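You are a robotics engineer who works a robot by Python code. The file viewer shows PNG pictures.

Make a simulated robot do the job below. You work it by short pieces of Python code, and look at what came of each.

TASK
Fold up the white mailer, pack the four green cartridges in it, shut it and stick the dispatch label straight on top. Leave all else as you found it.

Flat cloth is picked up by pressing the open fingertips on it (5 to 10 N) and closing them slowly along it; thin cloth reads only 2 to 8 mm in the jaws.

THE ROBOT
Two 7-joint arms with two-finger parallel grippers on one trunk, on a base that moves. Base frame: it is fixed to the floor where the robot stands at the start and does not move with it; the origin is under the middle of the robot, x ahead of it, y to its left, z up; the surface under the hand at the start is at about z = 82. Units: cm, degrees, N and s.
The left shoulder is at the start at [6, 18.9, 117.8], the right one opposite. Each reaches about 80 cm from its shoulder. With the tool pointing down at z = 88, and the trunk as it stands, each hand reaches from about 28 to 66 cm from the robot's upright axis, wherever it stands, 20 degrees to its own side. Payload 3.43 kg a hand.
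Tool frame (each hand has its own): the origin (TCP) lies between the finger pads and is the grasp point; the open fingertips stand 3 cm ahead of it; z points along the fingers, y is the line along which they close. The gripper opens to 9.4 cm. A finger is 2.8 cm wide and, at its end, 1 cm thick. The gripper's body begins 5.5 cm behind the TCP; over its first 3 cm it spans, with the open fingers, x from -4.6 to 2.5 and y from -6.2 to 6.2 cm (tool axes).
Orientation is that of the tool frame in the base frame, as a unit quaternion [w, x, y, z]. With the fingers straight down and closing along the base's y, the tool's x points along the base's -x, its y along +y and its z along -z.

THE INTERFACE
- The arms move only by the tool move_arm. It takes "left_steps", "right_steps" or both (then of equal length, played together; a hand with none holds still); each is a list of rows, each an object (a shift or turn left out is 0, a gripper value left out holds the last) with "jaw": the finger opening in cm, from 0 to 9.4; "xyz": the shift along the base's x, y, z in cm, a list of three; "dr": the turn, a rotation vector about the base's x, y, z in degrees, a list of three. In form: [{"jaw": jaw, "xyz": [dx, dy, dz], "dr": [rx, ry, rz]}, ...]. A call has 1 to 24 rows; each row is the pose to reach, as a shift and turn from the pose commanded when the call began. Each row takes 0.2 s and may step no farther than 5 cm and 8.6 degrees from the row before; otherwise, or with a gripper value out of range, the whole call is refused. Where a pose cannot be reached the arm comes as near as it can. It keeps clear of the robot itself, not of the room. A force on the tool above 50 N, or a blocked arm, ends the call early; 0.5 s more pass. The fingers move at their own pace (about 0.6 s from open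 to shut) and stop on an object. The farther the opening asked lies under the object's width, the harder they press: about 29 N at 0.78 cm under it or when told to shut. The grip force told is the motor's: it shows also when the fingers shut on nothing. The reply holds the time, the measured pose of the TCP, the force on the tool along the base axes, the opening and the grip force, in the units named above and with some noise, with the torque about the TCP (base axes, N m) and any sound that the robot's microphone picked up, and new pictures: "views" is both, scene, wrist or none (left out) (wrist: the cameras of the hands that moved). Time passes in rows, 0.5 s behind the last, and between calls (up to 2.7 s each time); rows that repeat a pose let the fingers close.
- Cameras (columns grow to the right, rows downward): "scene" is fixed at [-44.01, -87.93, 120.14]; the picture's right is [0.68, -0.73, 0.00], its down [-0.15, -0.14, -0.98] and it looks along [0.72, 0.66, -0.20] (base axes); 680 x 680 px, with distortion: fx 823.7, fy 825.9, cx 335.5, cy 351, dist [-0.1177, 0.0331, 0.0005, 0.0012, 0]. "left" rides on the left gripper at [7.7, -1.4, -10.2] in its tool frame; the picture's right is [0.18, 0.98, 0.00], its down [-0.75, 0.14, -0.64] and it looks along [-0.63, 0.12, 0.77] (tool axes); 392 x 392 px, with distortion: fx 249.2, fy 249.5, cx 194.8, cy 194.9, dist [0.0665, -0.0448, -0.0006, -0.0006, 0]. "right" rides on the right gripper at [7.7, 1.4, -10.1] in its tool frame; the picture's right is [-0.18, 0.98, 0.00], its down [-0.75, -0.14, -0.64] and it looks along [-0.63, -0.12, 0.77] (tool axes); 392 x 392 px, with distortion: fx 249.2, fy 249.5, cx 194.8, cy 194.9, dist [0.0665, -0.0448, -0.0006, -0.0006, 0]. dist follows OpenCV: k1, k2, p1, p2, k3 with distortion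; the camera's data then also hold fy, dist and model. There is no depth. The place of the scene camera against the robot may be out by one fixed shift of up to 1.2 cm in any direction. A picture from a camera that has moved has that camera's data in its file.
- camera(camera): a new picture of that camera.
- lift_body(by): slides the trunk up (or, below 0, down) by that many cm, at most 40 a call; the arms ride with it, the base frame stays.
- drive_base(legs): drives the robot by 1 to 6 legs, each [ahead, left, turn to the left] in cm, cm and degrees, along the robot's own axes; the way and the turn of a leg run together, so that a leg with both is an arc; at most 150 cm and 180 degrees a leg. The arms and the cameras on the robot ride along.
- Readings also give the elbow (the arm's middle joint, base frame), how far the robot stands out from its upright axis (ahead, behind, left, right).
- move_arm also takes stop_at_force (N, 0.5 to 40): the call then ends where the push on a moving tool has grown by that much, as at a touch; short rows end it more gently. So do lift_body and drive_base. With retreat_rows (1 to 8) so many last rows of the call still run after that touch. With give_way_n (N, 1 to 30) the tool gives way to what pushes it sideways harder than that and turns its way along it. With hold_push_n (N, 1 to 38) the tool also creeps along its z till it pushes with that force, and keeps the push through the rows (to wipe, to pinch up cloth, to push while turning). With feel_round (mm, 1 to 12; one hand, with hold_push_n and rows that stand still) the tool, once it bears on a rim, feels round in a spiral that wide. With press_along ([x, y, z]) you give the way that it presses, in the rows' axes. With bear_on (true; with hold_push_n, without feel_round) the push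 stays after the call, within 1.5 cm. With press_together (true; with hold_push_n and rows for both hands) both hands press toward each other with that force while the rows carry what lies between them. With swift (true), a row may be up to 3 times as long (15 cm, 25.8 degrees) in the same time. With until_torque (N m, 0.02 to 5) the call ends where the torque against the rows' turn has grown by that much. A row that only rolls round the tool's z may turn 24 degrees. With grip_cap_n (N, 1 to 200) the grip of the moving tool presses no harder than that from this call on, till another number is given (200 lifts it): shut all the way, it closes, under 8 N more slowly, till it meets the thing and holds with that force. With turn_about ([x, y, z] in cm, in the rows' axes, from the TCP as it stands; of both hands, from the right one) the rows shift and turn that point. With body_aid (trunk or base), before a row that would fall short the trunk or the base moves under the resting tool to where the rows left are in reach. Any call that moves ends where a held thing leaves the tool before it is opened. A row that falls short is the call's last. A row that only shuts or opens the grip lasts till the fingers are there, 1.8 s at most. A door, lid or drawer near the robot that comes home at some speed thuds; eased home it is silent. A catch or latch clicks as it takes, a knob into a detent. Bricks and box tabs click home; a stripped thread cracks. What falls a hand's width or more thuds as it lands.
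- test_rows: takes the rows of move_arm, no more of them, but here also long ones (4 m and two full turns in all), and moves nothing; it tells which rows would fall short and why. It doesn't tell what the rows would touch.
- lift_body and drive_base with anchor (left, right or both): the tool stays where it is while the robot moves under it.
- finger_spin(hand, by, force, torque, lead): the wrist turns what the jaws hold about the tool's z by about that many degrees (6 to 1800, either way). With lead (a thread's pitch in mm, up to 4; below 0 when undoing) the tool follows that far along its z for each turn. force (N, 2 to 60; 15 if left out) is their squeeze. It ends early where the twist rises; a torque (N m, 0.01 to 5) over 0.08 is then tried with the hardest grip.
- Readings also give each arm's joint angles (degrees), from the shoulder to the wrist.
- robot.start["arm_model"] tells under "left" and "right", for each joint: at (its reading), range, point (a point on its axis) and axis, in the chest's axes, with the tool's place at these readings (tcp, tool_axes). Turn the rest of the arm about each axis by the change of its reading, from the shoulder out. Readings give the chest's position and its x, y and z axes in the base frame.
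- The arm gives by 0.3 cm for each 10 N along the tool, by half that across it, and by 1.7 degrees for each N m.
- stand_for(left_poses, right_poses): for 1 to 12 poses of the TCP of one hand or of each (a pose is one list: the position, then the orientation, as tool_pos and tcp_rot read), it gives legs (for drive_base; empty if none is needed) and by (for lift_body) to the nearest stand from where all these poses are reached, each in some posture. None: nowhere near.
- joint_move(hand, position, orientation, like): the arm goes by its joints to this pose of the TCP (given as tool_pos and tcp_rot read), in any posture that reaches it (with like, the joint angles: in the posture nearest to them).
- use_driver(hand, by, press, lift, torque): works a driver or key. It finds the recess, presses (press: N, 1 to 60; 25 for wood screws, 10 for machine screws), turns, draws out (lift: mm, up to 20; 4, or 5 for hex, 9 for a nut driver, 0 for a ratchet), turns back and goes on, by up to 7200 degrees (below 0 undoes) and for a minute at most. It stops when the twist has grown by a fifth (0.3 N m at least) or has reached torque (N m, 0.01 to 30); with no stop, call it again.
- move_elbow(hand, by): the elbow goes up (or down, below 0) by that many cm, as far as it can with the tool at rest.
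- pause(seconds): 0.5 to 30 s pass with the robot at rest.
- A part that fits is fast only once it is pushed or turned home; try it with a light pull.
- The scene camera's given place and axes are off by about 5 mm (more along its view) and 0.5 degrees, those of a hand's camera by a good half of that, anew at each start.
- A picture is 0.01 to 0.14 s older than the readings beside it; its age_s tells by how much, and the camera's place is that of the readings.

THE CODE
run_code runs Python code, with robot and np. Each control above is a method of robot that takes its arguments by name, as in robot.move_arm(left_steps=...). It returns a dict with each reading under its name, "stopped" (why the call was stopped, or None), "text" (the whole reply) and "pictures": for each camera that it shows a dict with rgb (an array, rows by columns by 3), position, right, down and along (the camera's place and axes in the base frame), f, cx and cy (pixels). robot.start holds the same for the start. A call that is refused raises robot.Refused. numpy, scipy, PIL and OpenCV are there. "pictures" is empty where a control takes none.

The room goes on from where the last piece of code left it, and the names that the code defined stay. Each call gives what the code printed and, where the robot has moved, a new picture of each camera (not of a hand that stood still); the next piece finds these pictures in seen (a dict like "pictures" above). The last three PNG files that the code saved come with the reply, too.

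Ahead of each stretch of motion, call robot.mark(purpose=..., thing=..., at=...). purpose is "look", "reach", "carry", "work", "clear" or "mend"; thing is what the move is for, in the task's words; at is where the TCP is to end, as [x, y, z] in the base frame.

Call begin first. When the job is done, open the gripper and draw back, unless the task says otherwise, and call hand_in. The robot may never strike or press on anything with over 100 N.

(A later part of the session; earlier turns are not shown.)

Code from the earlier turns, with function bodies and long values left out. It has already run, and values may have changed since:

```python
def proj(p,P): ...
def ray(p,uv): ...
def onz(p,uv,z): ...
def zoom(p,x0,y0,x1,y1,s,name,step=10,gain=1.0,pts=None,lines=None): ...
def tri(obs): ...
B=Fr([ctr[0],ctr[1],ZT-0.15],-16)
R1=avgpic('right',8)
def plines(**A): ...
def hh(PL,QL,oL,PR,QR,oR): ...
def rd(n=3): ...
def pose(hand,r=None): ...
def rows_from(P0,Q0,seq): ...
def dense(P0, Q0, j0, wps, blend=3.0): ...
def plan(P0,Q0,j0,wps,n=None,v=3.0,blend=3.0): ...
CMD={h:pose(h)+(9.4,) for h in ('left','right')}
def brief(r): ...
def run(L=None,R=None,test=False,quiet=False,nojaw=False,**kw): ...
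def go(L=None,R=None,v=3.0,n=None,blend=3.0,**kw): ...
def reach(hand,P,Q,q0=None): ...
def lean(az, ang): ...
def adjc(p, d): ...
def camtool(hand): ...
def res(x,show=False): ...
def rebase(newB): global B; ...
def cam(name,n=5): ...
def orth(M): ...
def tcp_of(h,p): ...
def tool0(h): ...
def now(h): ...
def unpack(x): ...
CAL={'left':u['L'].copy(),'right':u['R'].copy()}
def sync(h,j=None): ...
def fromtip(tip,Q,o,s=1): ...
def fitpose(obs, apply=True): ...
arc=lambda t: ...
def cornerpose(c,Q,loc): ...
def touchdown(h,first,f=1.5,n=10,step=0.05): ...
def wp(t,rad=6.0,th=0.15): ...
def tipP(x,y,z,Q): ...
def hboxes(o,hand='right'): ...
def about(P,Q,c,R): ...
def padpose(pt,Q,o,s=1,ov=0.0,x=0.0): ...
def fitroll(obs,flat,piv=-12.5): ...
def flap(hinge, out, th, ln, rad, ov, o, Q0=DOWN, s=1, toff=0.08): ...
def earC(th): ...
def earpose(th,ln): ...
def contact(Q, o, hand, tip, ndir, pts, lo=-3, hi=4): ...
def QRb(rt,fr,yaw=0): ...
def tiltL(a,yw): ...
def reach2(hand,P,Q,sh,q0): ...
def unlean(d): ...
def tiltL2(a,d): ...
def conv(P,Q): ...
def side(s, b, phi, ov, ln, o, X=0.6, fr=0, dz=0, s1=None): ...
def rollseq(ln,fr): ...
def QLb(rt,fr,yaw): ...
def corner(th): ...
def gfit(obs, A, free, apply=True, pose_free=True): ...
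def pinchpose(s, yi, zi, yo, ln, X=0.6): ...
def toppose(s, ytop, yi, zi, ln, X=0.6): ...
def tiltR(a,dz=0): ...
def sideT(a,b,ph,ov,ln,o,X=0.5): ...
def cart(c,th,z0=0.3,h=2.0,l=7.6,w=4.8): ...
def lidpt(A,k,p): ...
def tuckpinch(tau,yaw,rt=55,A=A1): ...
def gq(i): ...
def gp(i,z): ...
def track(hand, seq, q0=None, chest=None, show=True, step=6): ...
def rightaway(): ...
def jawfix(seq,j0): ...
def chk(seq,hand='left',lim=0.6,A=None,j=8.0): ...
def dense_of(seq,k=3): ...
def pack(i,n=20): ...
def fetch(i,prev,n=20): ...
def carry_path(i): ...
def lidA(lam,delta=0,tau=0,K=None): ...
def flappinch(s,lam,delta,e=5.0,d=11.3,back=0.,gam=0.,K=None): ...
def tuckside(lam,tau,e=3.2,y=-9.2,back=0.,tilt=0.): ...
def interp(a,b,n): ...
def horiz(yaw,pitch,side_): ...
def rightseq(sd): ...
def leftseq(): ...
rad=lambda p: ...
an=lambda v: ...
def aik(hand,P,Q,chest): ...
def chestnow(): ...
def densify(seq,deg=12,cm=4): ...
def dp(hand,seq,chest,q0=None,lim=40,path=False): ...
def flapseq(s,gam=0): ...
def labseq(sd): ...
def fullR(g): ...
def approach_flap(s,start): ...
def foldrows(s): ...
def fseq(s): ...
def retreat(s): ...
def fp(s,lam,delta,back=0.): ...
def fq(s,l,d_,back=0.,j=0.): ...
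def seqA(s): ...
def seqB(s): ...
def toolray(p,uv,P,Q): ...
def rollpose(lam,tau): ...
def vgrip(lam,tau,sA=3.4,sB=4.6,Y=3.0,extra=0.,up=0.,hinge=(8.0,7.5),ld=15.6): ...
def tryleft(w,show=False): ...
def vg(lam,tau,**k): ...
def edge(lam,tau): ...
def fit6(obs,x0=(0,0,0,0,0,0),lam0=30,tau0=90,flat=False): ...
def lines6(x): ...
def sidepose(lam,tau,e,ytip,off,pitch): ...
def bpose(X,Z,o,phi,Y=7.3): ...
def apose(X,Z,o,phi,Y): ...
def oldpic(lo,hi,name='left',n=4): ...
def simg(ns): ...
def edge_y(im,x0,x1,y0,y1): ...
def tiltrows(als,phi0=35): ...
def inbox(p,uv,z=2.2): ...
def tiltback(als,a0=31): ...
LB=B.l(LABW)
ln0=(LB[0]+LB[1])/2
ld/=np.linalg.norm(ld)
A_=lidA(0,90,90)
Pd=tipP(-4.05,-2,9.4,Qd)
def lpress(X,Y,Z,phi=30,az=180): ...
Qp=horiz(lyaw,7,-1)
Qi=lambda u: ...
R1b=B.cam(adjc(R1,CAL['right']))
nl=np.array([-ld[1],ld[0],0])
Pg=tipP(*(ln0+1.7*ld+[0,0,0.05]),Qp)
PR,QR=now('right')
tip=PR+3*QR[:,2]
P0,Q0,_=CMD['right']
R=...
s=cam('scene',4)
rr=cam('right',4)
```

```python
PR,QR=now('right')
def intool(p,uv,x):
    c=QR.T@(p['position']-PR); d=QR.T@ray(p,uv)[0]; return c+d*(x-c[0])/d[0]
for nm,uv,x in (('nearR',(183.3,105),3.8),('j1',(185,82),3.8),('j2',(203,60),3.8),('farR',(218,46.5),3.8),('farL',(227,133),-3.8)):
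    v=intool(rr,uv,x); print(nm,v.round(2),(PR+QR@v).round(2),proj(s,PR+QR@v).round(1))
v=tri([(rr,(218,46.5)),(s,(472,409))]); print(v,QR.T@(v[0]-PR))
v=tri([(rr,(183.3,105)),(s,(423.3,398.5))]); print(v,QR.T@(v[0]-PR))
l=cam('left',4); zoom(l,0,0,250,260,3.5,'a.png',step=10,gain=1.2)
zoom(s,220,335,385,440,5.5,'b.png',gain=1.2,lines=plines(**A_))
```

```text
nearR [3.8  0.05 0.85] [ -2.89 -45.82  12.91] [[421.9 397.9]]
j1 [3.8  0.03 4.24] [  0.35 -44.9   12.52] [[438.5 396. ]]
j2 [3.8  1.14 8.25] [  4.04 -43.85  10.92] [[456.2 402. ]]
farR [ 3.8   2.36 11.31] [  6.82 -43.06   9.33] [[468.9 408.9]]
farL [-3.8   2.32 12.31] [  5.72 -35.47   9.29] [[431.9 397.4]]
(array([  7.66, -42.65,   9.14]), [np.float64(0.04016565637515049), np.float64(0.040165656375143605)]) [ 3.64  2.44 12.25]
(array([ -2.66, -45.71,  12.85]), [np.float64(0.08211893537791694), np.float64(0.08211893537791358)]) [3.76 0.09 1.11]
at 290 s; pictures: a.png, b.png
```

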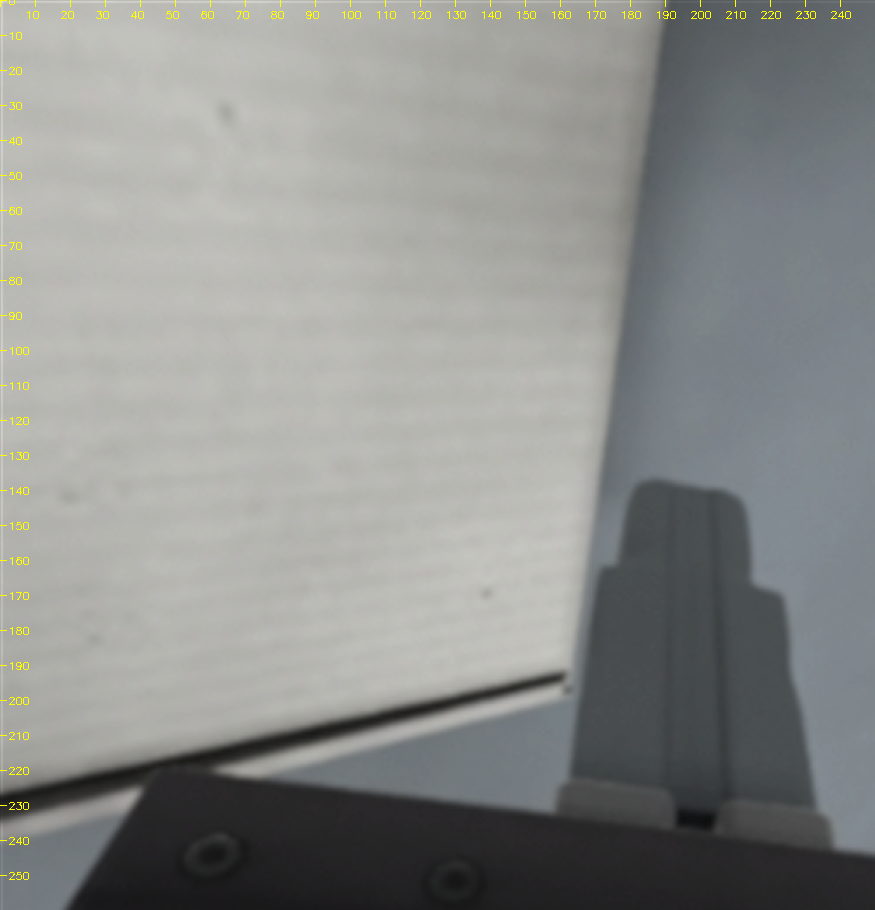

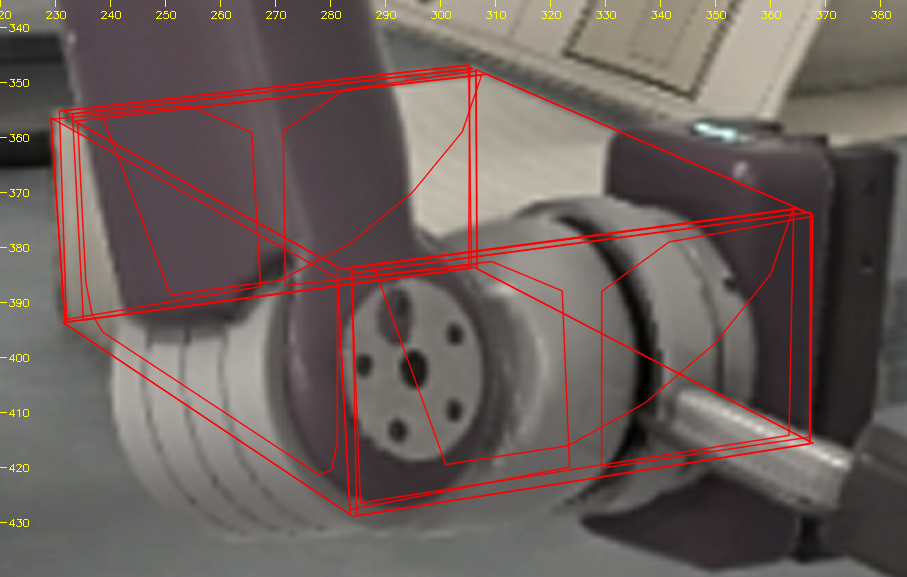

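```python
sync('right',0.); PR,QR,_=CMD['right']; PL,QL=now('left')
Qh=horiz(0,7,-1); Ph=tipP(-3.3,-2.0,12.4,Qh)
qs=interp((PR,QR),(PR,Qh),20); Qi=lambda u:qs[int(round(u*20))-1][1]
wR=[(tipP(-3.2,-32,14.0,Qi(0.25)),Qi(0.25),0.),(tipP(-3.6,-11,13.8,Qi(0.85)),Qi(0.85),0.),(Ph,Qh,0.)]
R=plan(PR,QR,0.,wR,n=16)
chk(dense_of(R),'right',1.5,A_)
print('hand-hand',[int(hh(PL,QL,0.,b[0],b[1],0.)) for b in R])
print('far edge z',[round((p+q@[0,2.4,12.3])[2],1) for p,q,_ in R])
t=run(R=R,test=True)
if 'every row' in t['text']:
    r=run(R=R)
    s=cam('scene',4); l=cam('left',4); rr=cam('right',4)
    tgt_=np.array([[-5.65,-5.8,7.55],[5.65,-5.8,7.55],[5.65,1.8,7.55],[-5.65,1.8,7.55],[-5.65,-5.8,7.55]])
    zoom(l,0,0,250,260,3.5,'a.png',gain=1.1,lines=[tgt_])
    zoom(s,220,300,385,440,5.5,'b.png',gain=1.2,lines=[tgt_])
    zoom(rr,130,0,330,230,4,'c.png',gain=1.2,lines=[tgt_])
```

```text
hand-hand [31, 29, 26, 23, 20, 17, 14, 11, 8, 6, 4, 3, 3, 4, 4, 4]
far edge z [np.float64(9.3), np.float64(9.6), np.float64(10.0), np.float64(10.3), np.float64(10.4), np.float64(10.4), np.float64(10.4), np.float64(10.4), np.float64(10.3), np.float64(10.3), np.float64(10.3), np.float64(10.0), np.float64(9.6), np.float64(9.2), np.float64(9.0), np.float64(8.9)]
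every row is in reach
t=293.9 stopped=None
 left P=[ 3.66 -2.16 17.37] z=[ 0.54  0.01 -0.84] y=[0.84 0.01 0.54] F=[-0.24 -0.51 -0.3 ] T=[-0.01 -0.05  0.04] open=0.01 grip=13.6
 right P=[-6.33 -1.87 12.8 ] z=[ 0.99 -0.   -0.12] y=[-0.12 -0.   -0.99] F=[-0.37  1.03  0.4 ] T=[ 0.02 -0.02 -0.02] open=0.02 grip=21.5
 right joints allow a turn about the tool's z of: [260.0, -90.0] | stops so far: 1, the hardest at 72 N
at 294 s; pictures: scene, right, a.png, b.png, c.png
```

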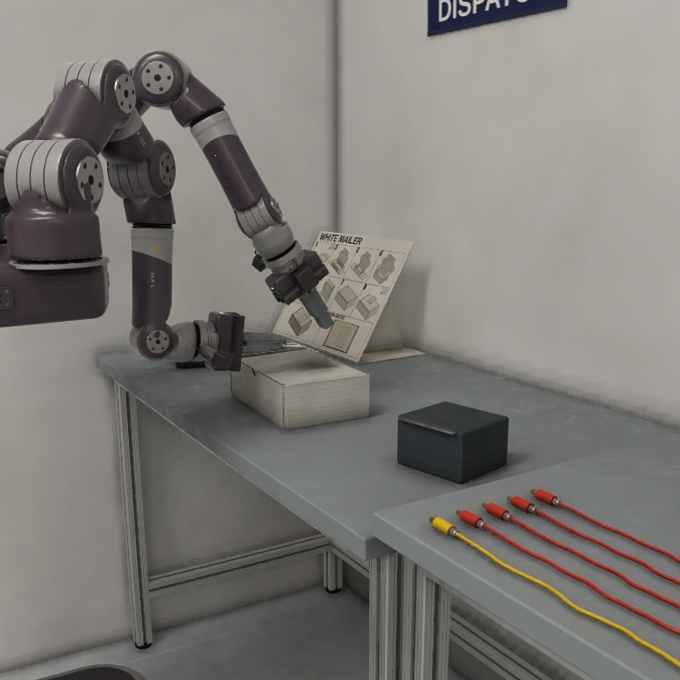

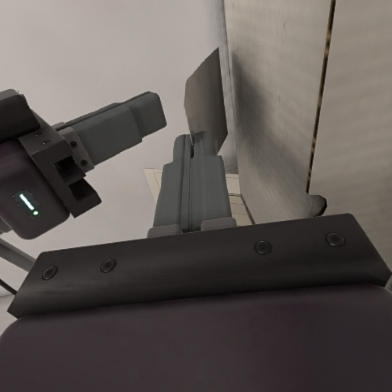

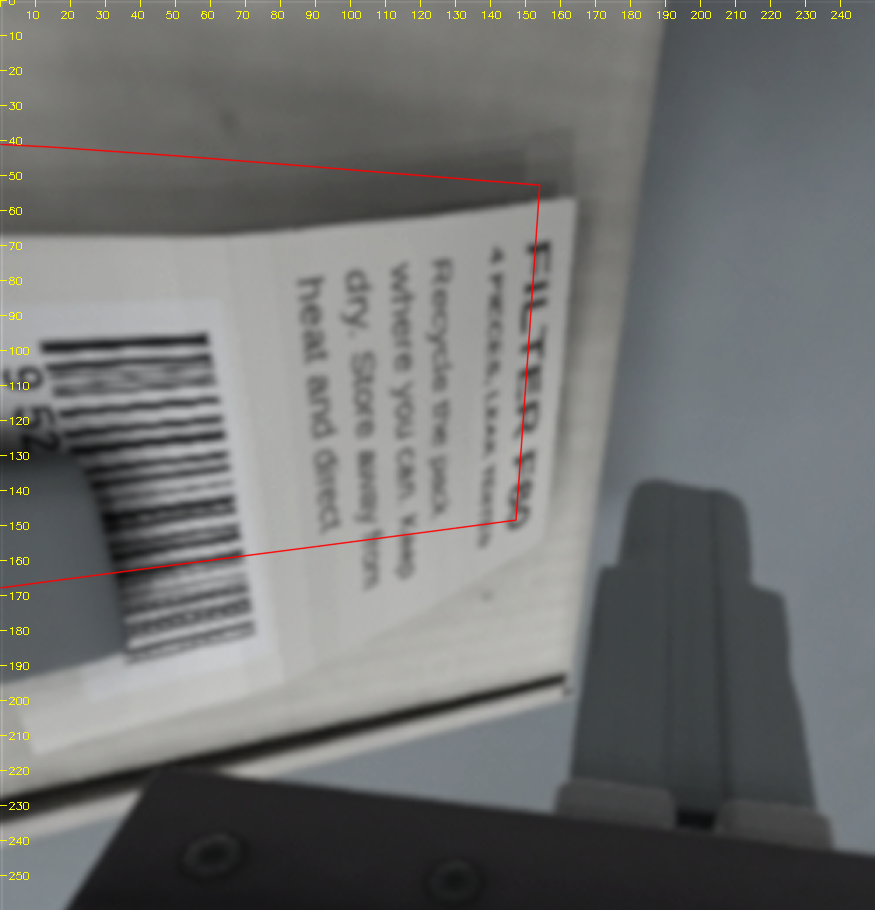

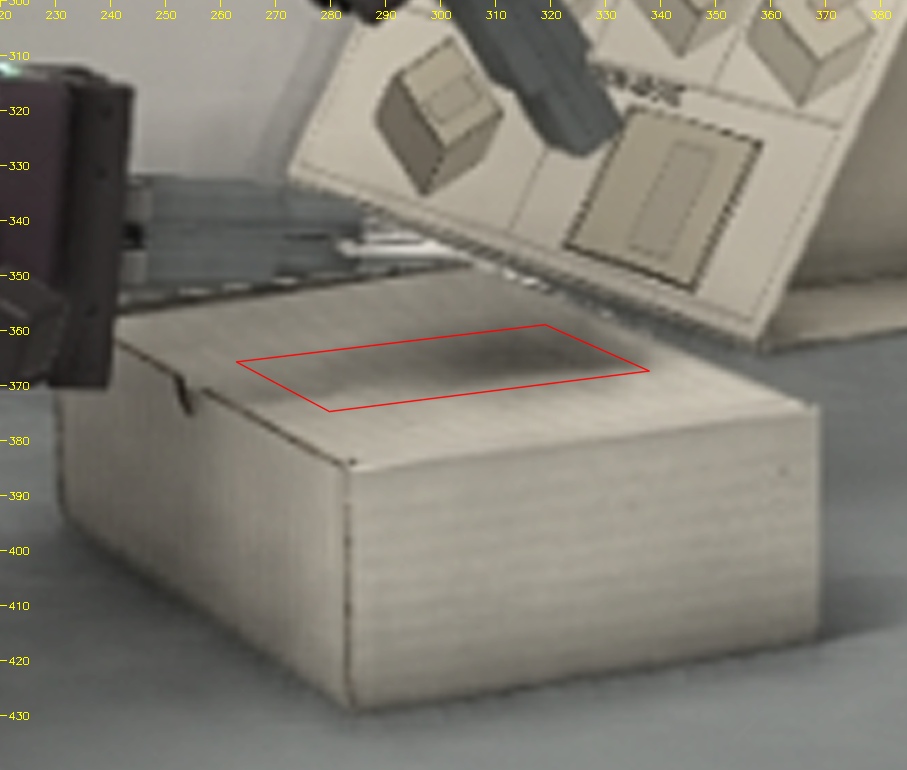

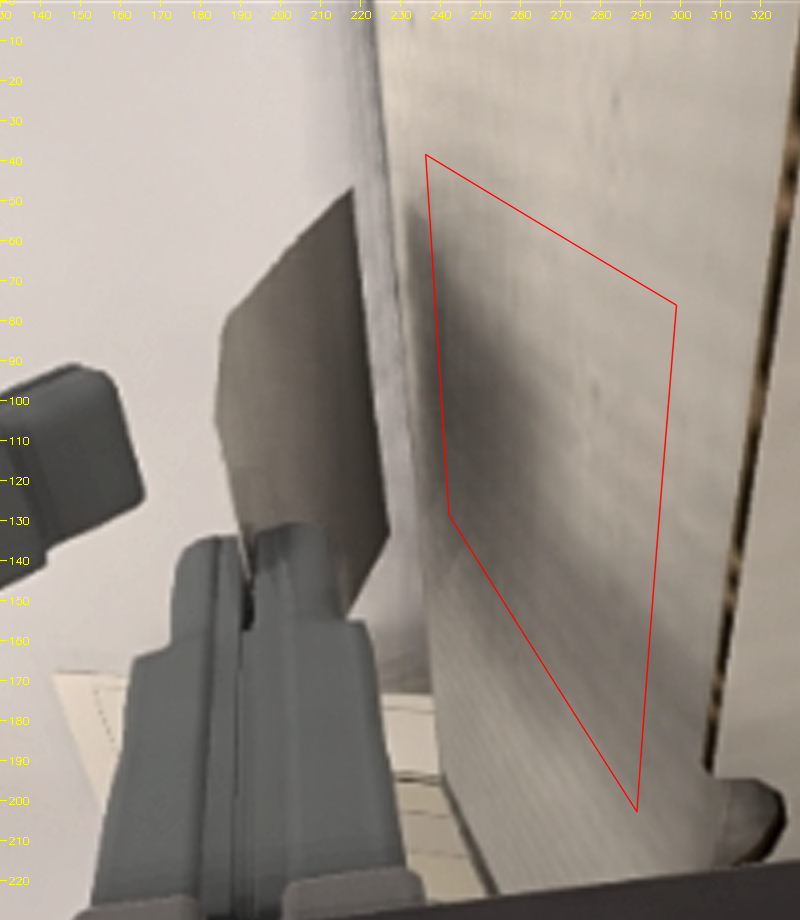

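```python
PR,QR=now('right')
fl=tri([(l,(164,56.5)),(rr,(227,133))]); fr_=tri([(l,(155,154)),(rr,(218,46.5))]); nr=tri([(l,(10,215)),(rr,(183.3,105))])
print(fl,fr_,nr,sep='\n')
zf=(fl[0][2]+fr_[0][2])/2
a_,b_=onz(l,(164,56.5),zf)[0],onz(l,(155,154),zf)[0]; print('far edge',a_.round(2),b_.round(2),np.degrees(np.arctan2((a_-b_)[0],(a_-b_)[1])))
def edgefit(p,pts,z,axis):
    W_=np.array([onz(p,uv,z)[0] for uv in pts]); c=np.polyfit(W_[:,1-axis],W_[:,axis],1); return W_.round(2).tolist(),round(np.degrees(np.arctan(c[0])),2),round(c[1],2)
gimg=l['rgb'].astype(float).mean(2)
def sub(im,fixed,lo,hi,row=True,dark=False):
    pr_=im[fixed-2:fixed+3,lo:hi].mean(0) if row else im[lo:hi,fixed-2:fixed+3].mean(1)
    g=(pr_.max()-pr_)**3 if dark else np.abs(np.diff(pr_))**2; i=g.argmax(); w=g[max(i-2,0):i+3]; v=lo+(0 if dark else 0.5)+(w*np.arange(max(i-2,0),max(i-2,0)+len(w))).sum()/w.sum()
    return (v,fixed) if row else (fixed,v)
hp=[sub(gimg,y,int(190-y*0.143)-7,int(190-y*0.143)+8) for y in (5,30,60,90,120)]; print('hinge',edgefit(l,hp,7.5,0))
gp_=[sub(gimg,x,int(228-x*0.215)-5,int(228-x*0.215)+5,False,True) for x in (5,20,70,100,130,155)]; print('right gap',edgefit(l,gp_,7.55,1))
rimg=rr['rgb'].astype(float).mean(2); fp_=[sub(rimg,y,int(330-y*0.122)-7,int(330-y*0.122)+8,True,True) for y in (10,50,90,130,170)]; print('front',edgefit(rr,fp_,7.48,0))
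```

```text
(array([5.66, 1.94, 9.05]), [np.float64(0.05079954479785411), np.float64(0.05079954479785372)])
(array([ 5.7 , -5.53,  9.01]), [np.float64(0.03889770090104658), np.float64(0.03889770090104791)])
(array([-4.72, -5.43, 12.77]), [np.float64(0.01900967572090081), np.float64(0.0190096757209038)])
far edge [5.64 1.98 9.03] [ 5.67 -5.47  9.03] -0.19258633124600189
hinge ([[8.02, 4.75, 7.5], [8.02, 3.35, 7.5], [7.98, 1.45, 7.5], [8.0, -0.74, 7.5], [8.0, -3.3, 7.5]], np.float64(0.16), np.float64(8.0))
right gap ([[-5.93, -11.42, 7.55], [-4.96, -11.45, 7.55], [-1.32, -11.59, 7.55], [1.25, -11.66, 7.55], [4.19, -11.72, 7.55], [6.97, -11.75, 7.55]], np.float64(-1.51), np.float64(-11.6))
front ([[-7.48, -8.24, 7.48], [-7.5, -7.1, 7.48], [-7.46, -5.72, 7.48], [-7.44, -4.04, 7.48], [-7.41, -1.91, 7.48]], np.float64(0.76), np.float64(-7.39))
at 294 s; pictures: none, as the robot has not moved
```

```python
sync('right',0.); sync('left',0.); PR,QR,_=CMD['right']; PL,QL,_=CMD['left']; t0_=PR+3*QR[:,2]; print(t0_)
R=[]
for dx,dy,z,p in ((0,-0.15,12.1,7),(0,-0.3,11.5,7),(-0.03,-0.3,10.9,7.3),(-0.15,-0.3,10.3,8.3),(-0.3,-0.3,9.75,9.5),(-0.4,-0.3,9.3,10.5),(-0.45,-0.3,9.05,11),(-0.45,-0.3,9.0,11),(-0.45,-0.3,9.0,11)):
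    Q_=horiz(0.2,p,-1); R.append((tipP(t0_[0]+dx,t0_[1]+dy,z,Q_),Q_,0.))
L=[lpress(4.5,-2.1,z,ph_) for z,ph_ in ((14.45,33.5),(14.1,33),(13.5,33),(12.7,32.5),(11.7,32),(10.7,32),(9.7,32),(8.9,32),(8.5,32))]
print([round(hh(*a,*b),1) for a,b in zip(L,R)])
t=run(L+[lpress(4.5,-2.1,7.4,32)],R+[(R[-1][0],R[-1][1],0.8)],test=True)
```

```text
[-3.44 -1.95 12.55]
[np.float64(4.8), np.float64(5.1), np.float64(5.1), np.float64(5.0), np.float64(4.6), np.float64(4.1), np.float64(3.4), np.float64(2.8), np.float64(2.4)]
every row is in reach
at 294 s; pictures: scene
```

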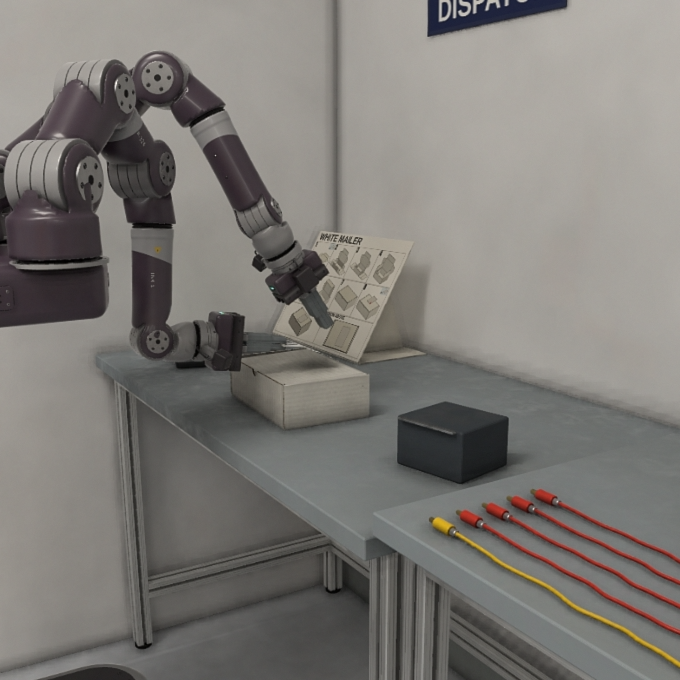

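```python
robot.mark(purpose="carry",thing="dispatch label onto the white mailer's lid",at=B.w(R[-1][0]).tolist())
r=run(L,R)
s=cam('scene',4); l=cam('left',4); rr=cam('right',4)
tgt_[:,1]-=0.1
zoom(l,0,0,300,260,3.2,'a.png',gain=1.1,lines=[tgt_])
zoom(s,220,300,385,440,5.5,'b.png',gain=1.2,lines=[tgt_])
zoom(rr,130,0,330,230,4,'c.png',gain=1.2)
```

```text
t=296.0 stopped=None
 left P=[ 3.65 -2.08 11.55] z=[ 0.53  0.01 -0.85] y=[ 0.85 -0.    0.53] F=[-0.13  0.06 -0.4 ] T=[-0.04 -0.01  0.  ] open=0.01 grip=13.8
 right P=[-6.61 -2.28  9.44] z=[ 0.98  0.01 -0.19] y=[-0.19  0.   -0.98] F=[-0.4   0.81 -0.6 ] T=[0.03 0.02 0.02] open=0.02 grip=22.2
 left joints allow a turn about the tool's z of: [40.0, -260.0] | right joints allow a turn about the tool's z of: [260.0, -90.0] | stops so far: 1, the hardest at 72 N
at 296 s; pictures: scene, right, left, a.png, b.png, c.png
```

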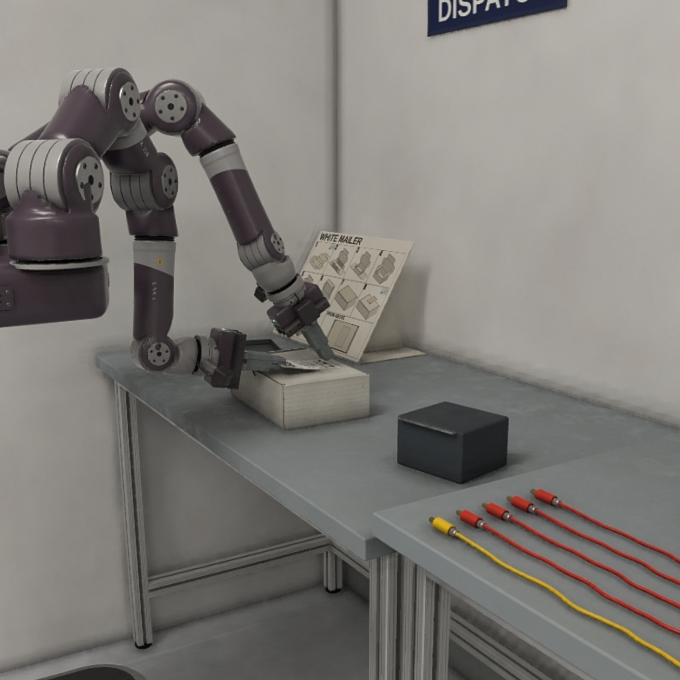

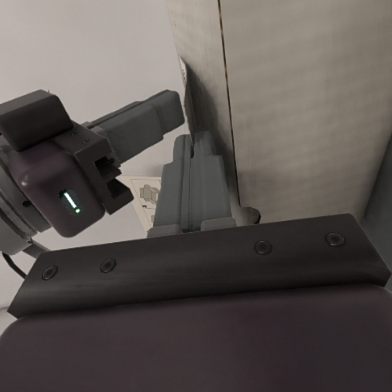

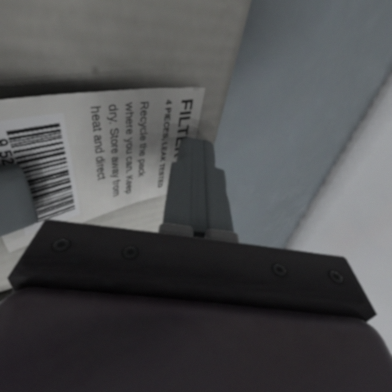

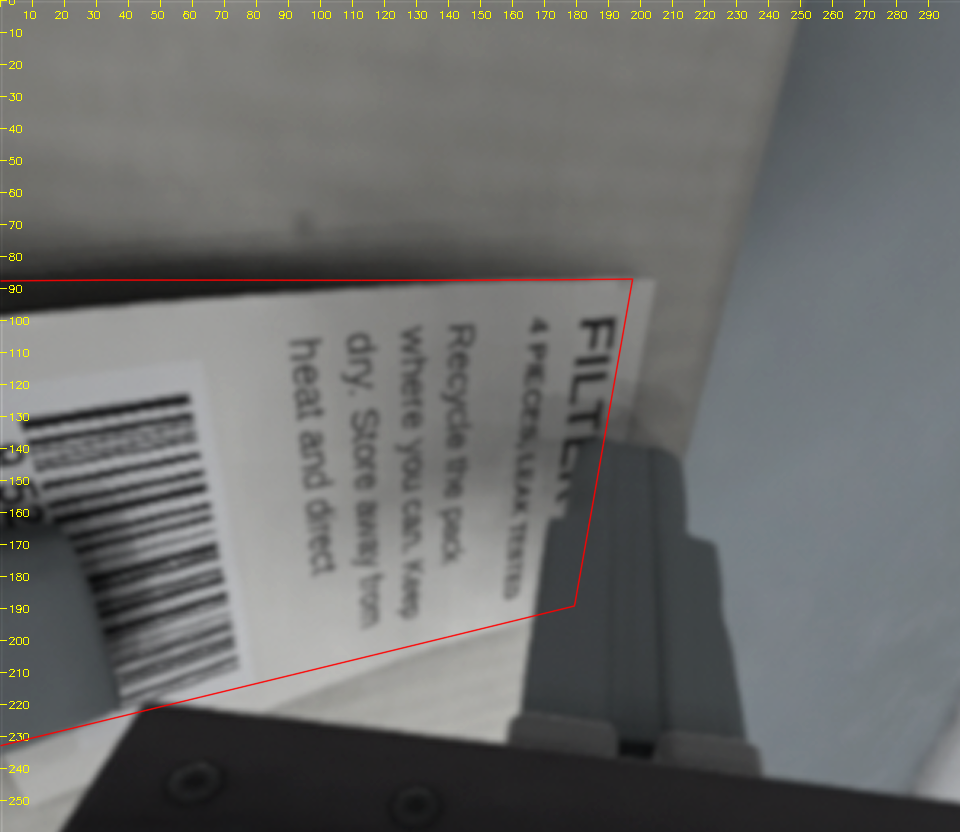

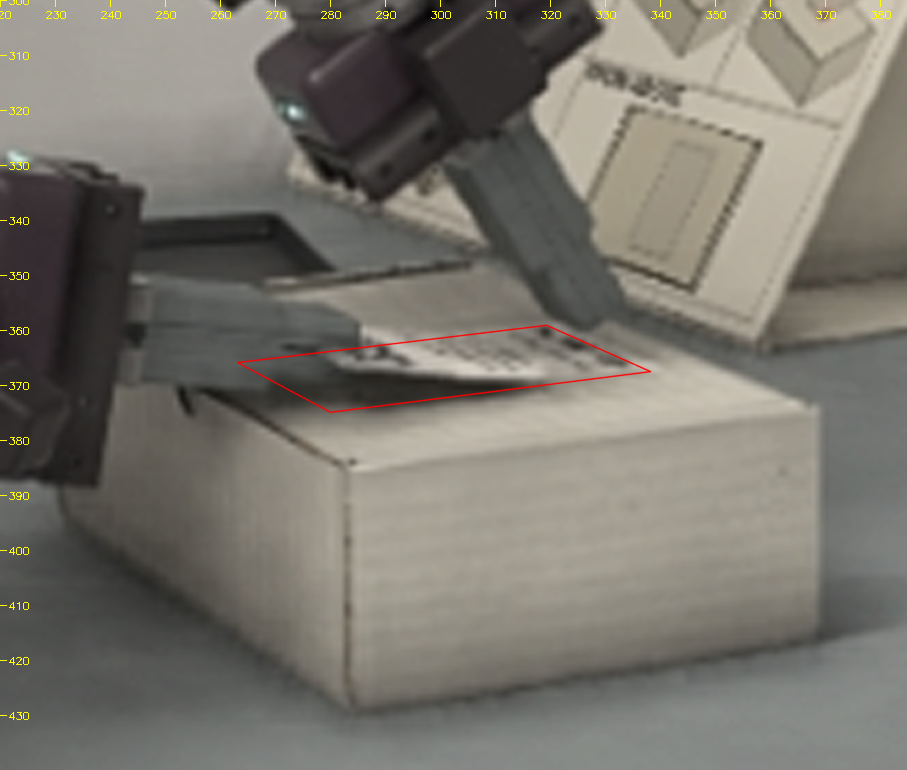

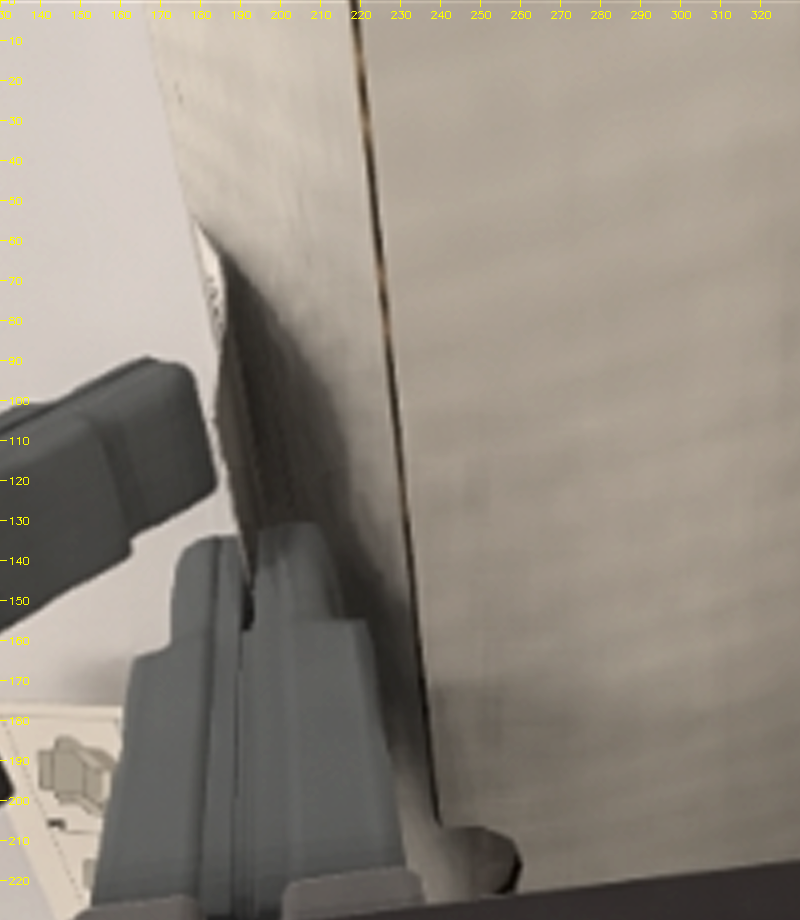

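```python
print('far left corner',onz(l,(204.5,87),7.56).round(2))
PR,QR,_=CMD['right']
R=[(PR+[-0.2,0,0.05],QR,0.),(PR+[-0.38,0,0.08],QR,0.),(PR+[-0.38,0,0.08],QR,0.)]
L=[lpress(x,-2.1,z,32) for x,z in ((4.4,8.3),(4.3,8.0),(4.2,7.75))]
robot.mark(purpose="work",thing="dispatch label: press it on",at=B.w(lpress(4.2,-2.1,7.5,32)[0]).tolist())
r=run(L,R,quiet=True)
r=run([L[-1]]*4,hold_push_n=10,press_along=[0,0,-1],bear_on=True)
PL,QL=now('left'); print('contact',(PL+QL@[0,-0.9,3]).round(2))
s=cam('scene',4); l=cam('left',4); rr=cam('right',4)
zoom(l,0,0,300,260,3.2,'a.png',gain=1.1,lines=[tgt_])
zoom(rr,130,0,330,230,4,'c.png',gain=1.2)
```

```text
far left corner [[6.13 1.7  7.56]]
t=297.8 stopped=None
 left P=[ 3.31 -2.14 10.75] z=[ 0.54  0.   -0.84] y=[ 0.84 -0.    0.54] F=[-1.65  1.63 11.7 ] T=[-0.01 -0.04 -0.06] open=0.01 grip=14.1
 right P=[-7.04 -2.32  9.58] z=[ 0.98  0.01 -0.19] y=[-0.19  0.   -0.98] F=[ 1.64 -1.   -1.2 ] T=[-0.05  0.   -0.07] open=0.02 grip=21.9
 left_mean force: [-1.52, 1.91, 7.96] | right_mean force: [1.51, -1.02, -0.53] | left joints allow a turn about the tool's z of: [40.0, -230.0] | stops so far: 1, the hardest at 72 N
contact [ 4.12 -2.02  7.68]
at 298 s; pictures: scene, right, left, a.png, c.png
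```

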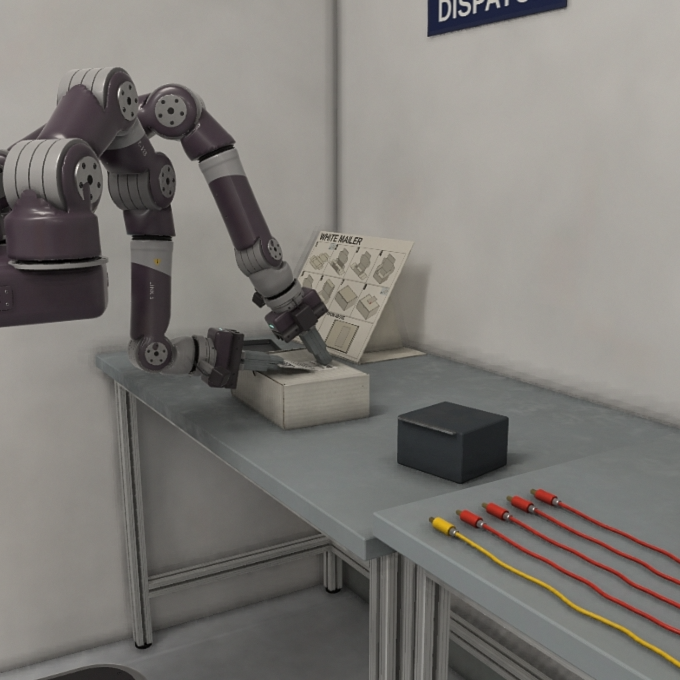

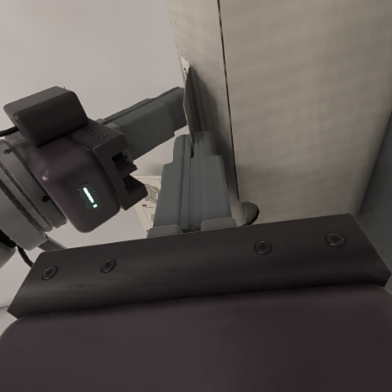

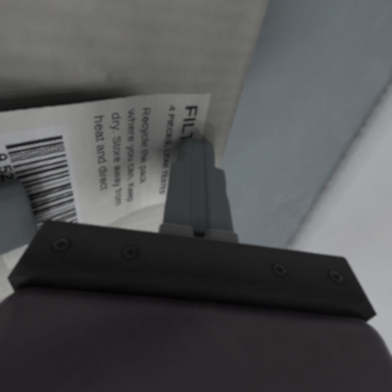

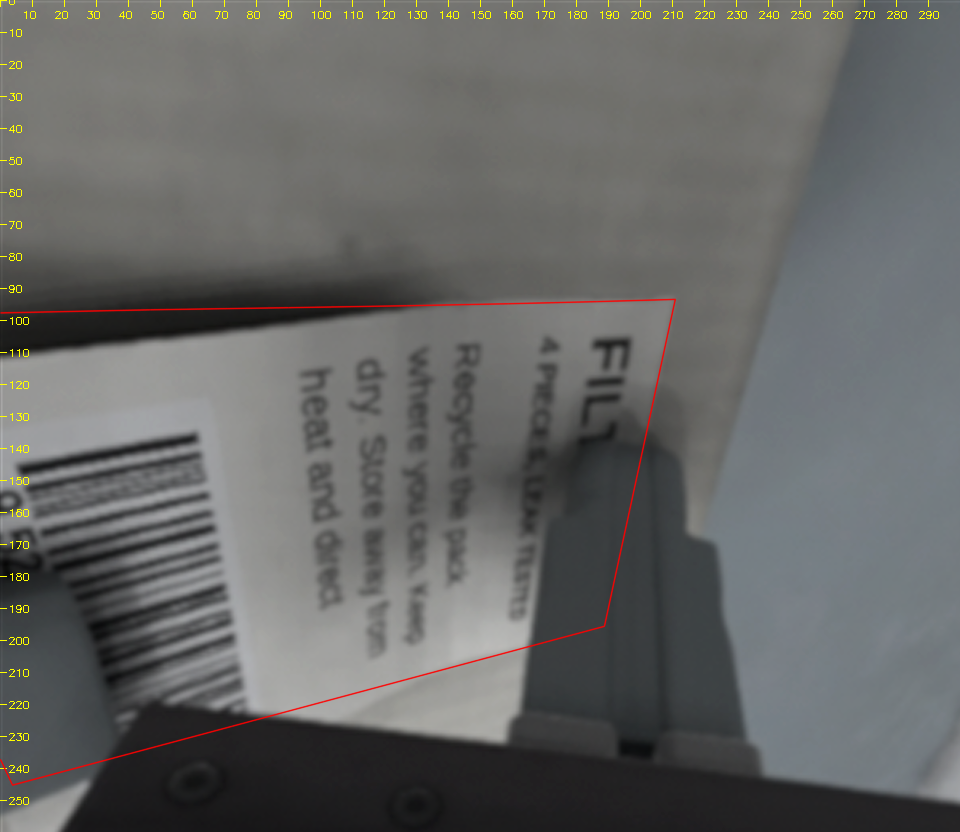

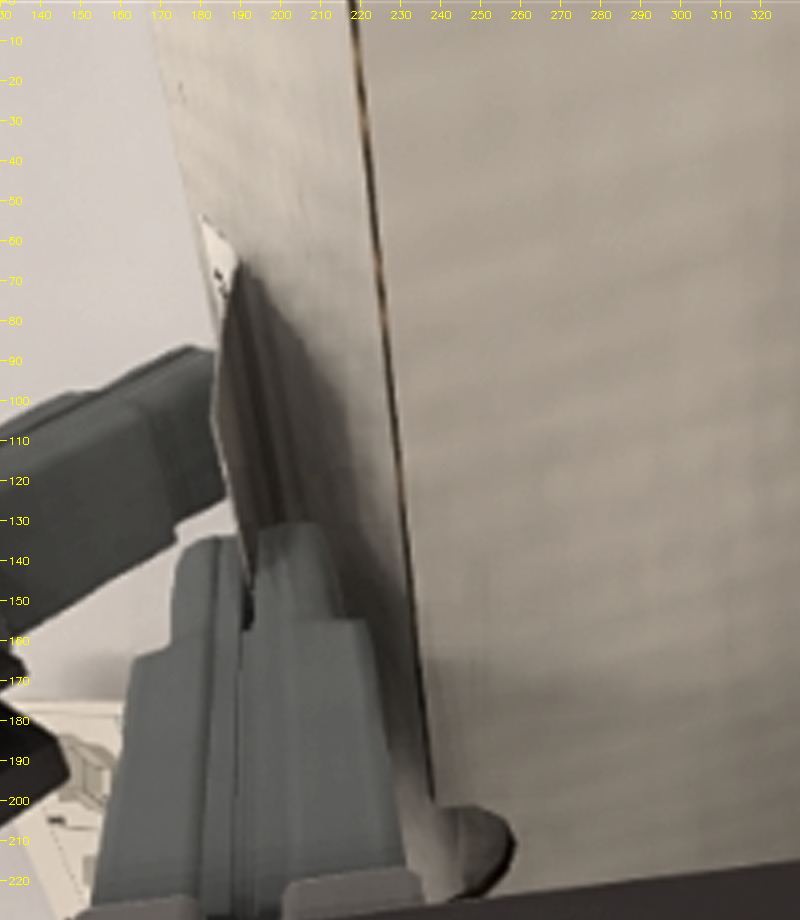

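```python
PR,QR,_=CMD['right']; PL,QL=now('left')
P1=PR+[0,0,0.25]
R=[(PR+[0,0,0.1],QR,0.6),(P1,QR,0.6),(P1+[-0.5,0,0.0],QR,0.6),(P1+[-1.5,0,0.05],QR,0.6),(P1+[-2.8,0,0.2],QR,0.6)]
Qz=horiz(8,12,-1); Pz=tipP(-10,-25,17,Qz)
R+=jawfix(plan(R[-1][0],QR,0.6,[(P1+[-4.6,-2.0,1.8],QR,0.6),(Pz,Qz,5.0)],n=10),0.6)
chk(dense_of(R[3:]),'right',0.6,A_)
print([round(hh(PL,QL,0.,*b),1) for b in R],[round(float(b[2]),1) for b in R])
print('clear of wipe',hh(*lpress(-4.6,-2.1,7.6,32),*R[-1]))
t=run(R=R,test=True)
if 'every row' in t['text']:
    robot.mark(purpose="clear",thing="dispatch label",at=B.w(R[-1][0]).tolist())
    r=run(R=R)
    s=cam('scene',4); l=cam('left',4)
    zoom(l,0,0,300,260,3.2,'a.png',gain=1.1,lines=[tgt_])
    zoom(s,220,300,385,440,5.5,'b.png',gain=1.2)
```

```text
[np.float64(1.3), np.float64(1.2), np.float64(1.3), np.float64(1.5), np.float64(2.2), np.float64(2.5), np.float64(2.7), np.float64(2.3), np.float64(3.3), np.float64(6.0), np.float64(8.9), np.float64(11.4), np.float64(13.7), np.float64(15.2), np.float64(15.8)] [0.6, 0.6, 0.6, 0.6, 0.6, 0.6, 0.6, 1.3, 2.0, 2.6, 3.3, 3.9, 4.5, 4.5, 5.0]
clear of wipe 14.834462564669458
right hand would fall short: row 10, 11, 12, 13, 14, 15 (row 10: the arm would meet the robot's body; short by 1.1 cm and 0.0 degrees; another posture of the arm reaches the last pose; with body_aid the robot looks for a place from which the rows are in reach)
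at 298 s; pictures: scene
```

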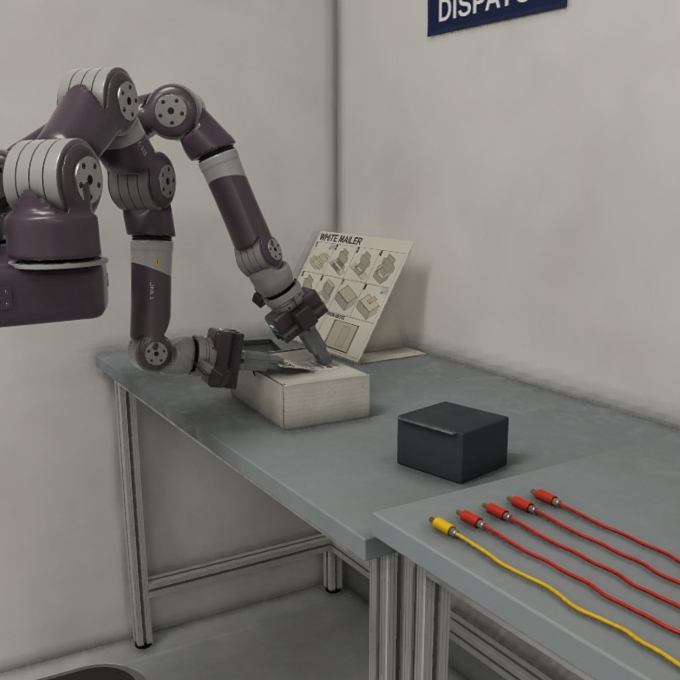

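```python
R=R[:5]
Qz=horiz(10,18,-1); Pz=tipP(-4.5,-26,16,Qz)
R+=jawfix(plan(R[-1][0],QR,0.6,[(P1+[-3.2,-4.0,1.2],QR,0.6),(Pz,Qz,5.0)],n=10),0.6)
chk(dense_of(R[3:]),'right',0.6,A_)
print([float(round(hh(PL,QL,0.,*b),1)) for b in R],[round(float(b[2]),1) for b in R])
print([(p+3*q[:,2]).round(1).tolist() for p,q,_ in R])
print('clear of wipe',hh(*lpress(-4.6,-2.1,7.6,32),*R[-1]))
t=run(R=R,test=True)
if 'every row' in t['text']:
    robot.mark(purpose="clear",thing="dispatch label",at=B.w(R[-1][0]).tolist())
    r=run(R=R)
    s=cam('scene',4); l=cam('left',4)
    zoom(l,0,0,300,260,3.2,'a.png',gain=1.1,lines=[tgt_])
    zoom(s,220,300,385,440,5.5,'b.png',gain=1.2)
```

```text
[1.3, 1.2, 1.3, 1.5, 2.2, 2.2, 2.0, 1.4, 3.8, 5.8, 8.0, 10.9, 13.7, 15.4, 16.0] [0.6, 0.6, 0.6, 0.6, 0.6, 0.6, 0.6, 1.1, 1.8, 2.5, 3.2, 3.9, 4.5, 5.0, 5.0]
[[-4.3, -2.3, 9.2], [-4.3, -2.3, 9.3], [-4.8, -2.3, 9.3], [-5.8, -2.3, 9.4], [-7.1, -2.3, 9.5], [-7.2, -3.3, 9.8], [-7.3, -5.6, 10.4], [-7.1, -8.7, 11.2], [-6.6, -11.8, 12.1], [-6.2, -14.9, 12.9], [-5.7, -18.0, 13.8], [-5.2, -21.0, 14.6], [-4.8, -23.7, 15.4], [-4.6, -25.4, 15.8], [-4.5, -26.0, 16.0]]
clear of wipe 15.97627417472478
every row is in reach
t=302.0 stopped=None
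 left P=[ 3.35 -2.16 10.75] z=[ 0.54  0.01 -0.84] y=[ 0.84 -0.01  0.54] F=[-2.34  2.34 10.4 ] T=[ 0.03 -0.03 -0.01] open=0.01 grip=13.8
 right P=[ -7.2  -26.64  16.73] z=[ 0.94  0.16 -0.31] y=[-0.31 -0.05 -0.95] F=[ 1.18 -0.32 -0.5 ] T=[-0.01  0.01  0.01] open=5.01 grip=0.2
 right joints allow a turn about the tool's z of: [280.0, -80.0] | stops so far: 1, the hardest at 72 N
at 302 s; pictures: scene, right, a.png, b.png
```

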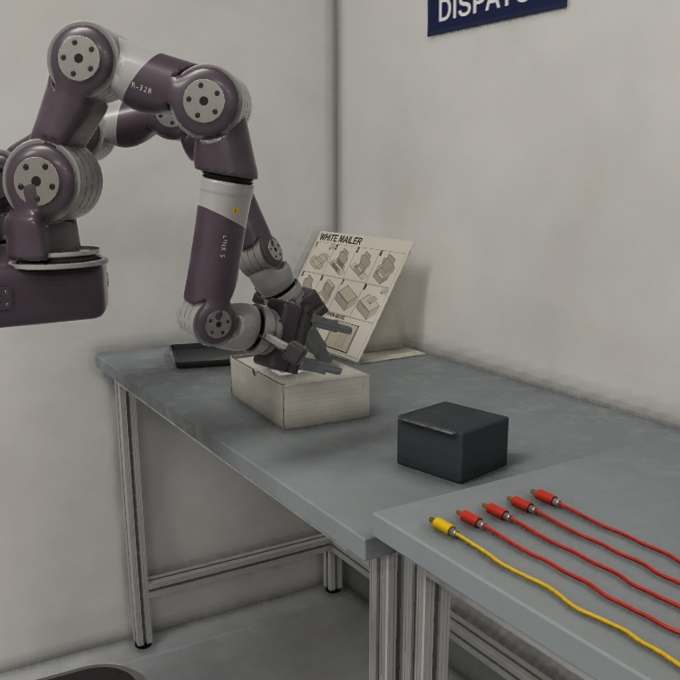

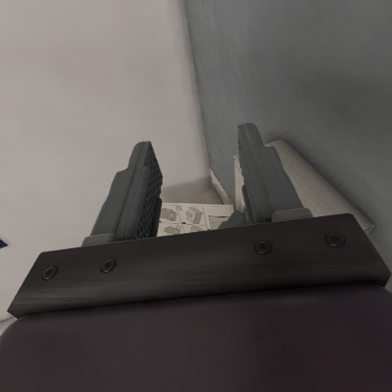

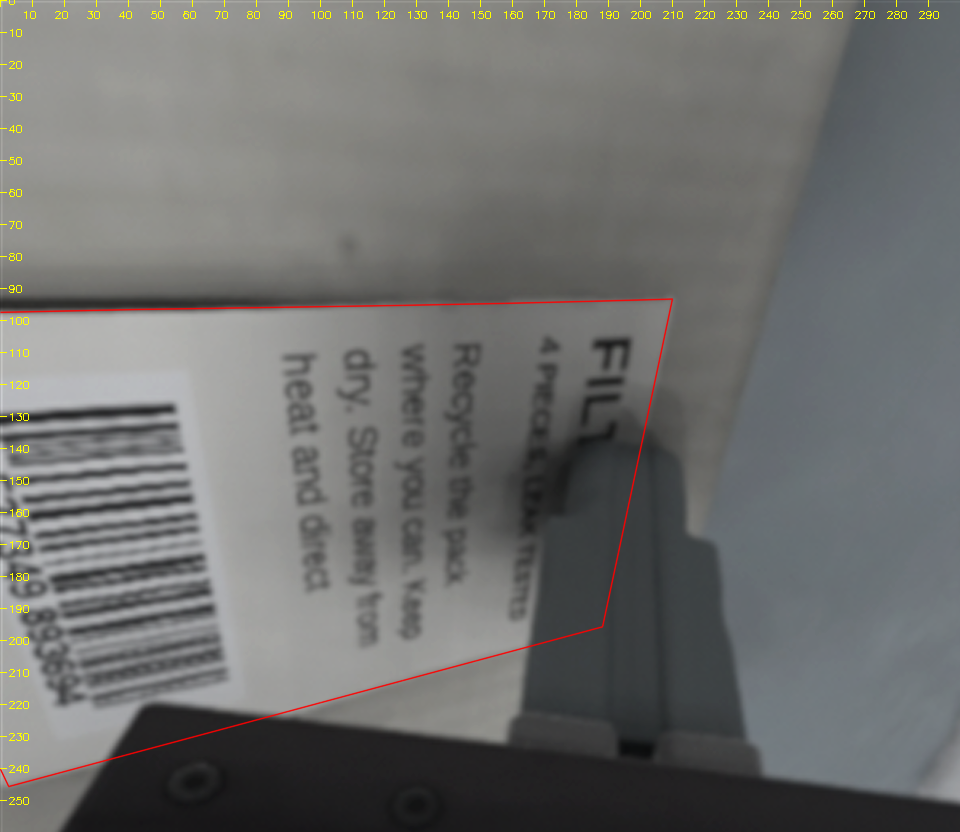

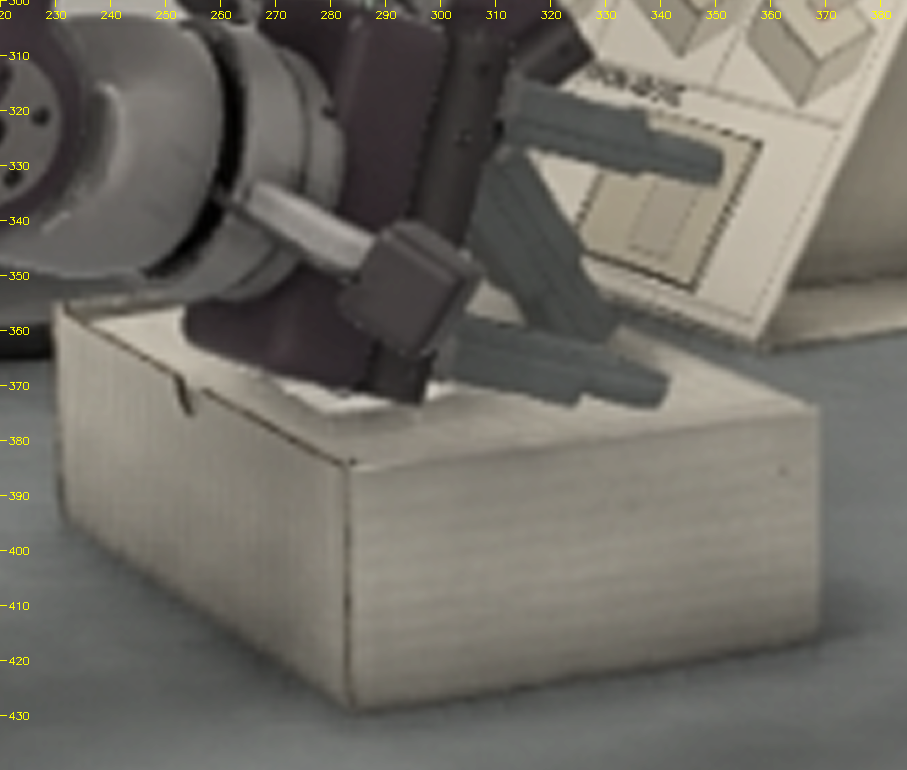

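```python
sync('left',0.); CMD['left']=(CMD['left'][0]+[0,0,-0.25],CMD['left'][1],0.)
for x0,x1 in ((4.1,0.1),(0.1,-3.9)):
    L=[lpress(x0+(x1-x0)*u,-2.1,z,32) for u,z in ((0,8.0),(0.25,8.5),(0.7,8.55),(0.97,8.2),(1,7.75))]
    t=run(L,test=True)
    if 'every row' not in t['text']: break
    robot.mark(purpose="work",thing="dispatch label: press it on",at=B.w(lpress(x1,-2.1,7.55,32)[0]).tolist())
    r=run(L,quiet=True)
    r=run([L[-1]]*5,hold_push_n=12,press_along=[0,0,-1])
    PL,QL=now('left'); print('contact',(PL+QL@[0,-0.9,3]).round(2)); CMD['left']=(PL+[0,0,-0.25],QL,0.)
    l=cam('left',4); zoom(l,0,0,392,260,2.5,'a.png' if x1>0 else 'b.png',step=20,gain=1.1,lines=[tgt_])
```

```text
every row is in reach
t=304.8 stopped=None
 left P=[-0.61 -2.27 10.64] z=[ 0.53 -0.01 -0.85] y=[0.85 0.   0.53] F=[-2.12  2.63 11.2 ] T=[ 0.05 -0.09  0.  ] open=0.01 grip=13.1
 right P=[ -7.19 -26.62  16.7 ] z=[ 0.94  0.16 -0.31] y=[-0.31 -0.05 -0.95] F=[0.39 0.67 0.  ] T=[-0.   -0.02  0.01] open=5.01 grip=0.1
 left_mean force: [-0.27, 2.19, 9.41] | right_mean force: [0.23, 0.25, 0.12] | left joints allow a turn about the tool's z of: [60.0, -360.0] | stops so far: 1, the hardest at 72 N
contact [ 0.   -1.97  7.43]
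every row is in reach
t=307.3 stopped=None
 left P=[-4.69 -2.29 10.42] z=[ 0.53 -0.   -0.85] y=[0.85 0.   0.53] F=[-0.49  3.12 11.8 ] T=[ 0.08 -0.05 -0.03] open=0.01 grip=13.6
 right P=[ -7.24 -26.53  16.85] z=[ 0.94  0.17 -0.31] y=[-0.31 -0.05 -0.95] F=[ 0.38 -0.18 -0.4 ] T=[-0.03  0.02  0.02] open=5.01 grip=0.1
 left_mean force: [0.35, 2.88, 10.0] | right_mean force: [-0.21, -0.35, 0.06] | left joints allow a turn about the tool's z of: [70.0, -350.0] | stops so far: 1, the hardest at 72 N
contact [-3.92 -2.26  7.32]
at 307 s; pictures: scene, left, a.png, b.png
```

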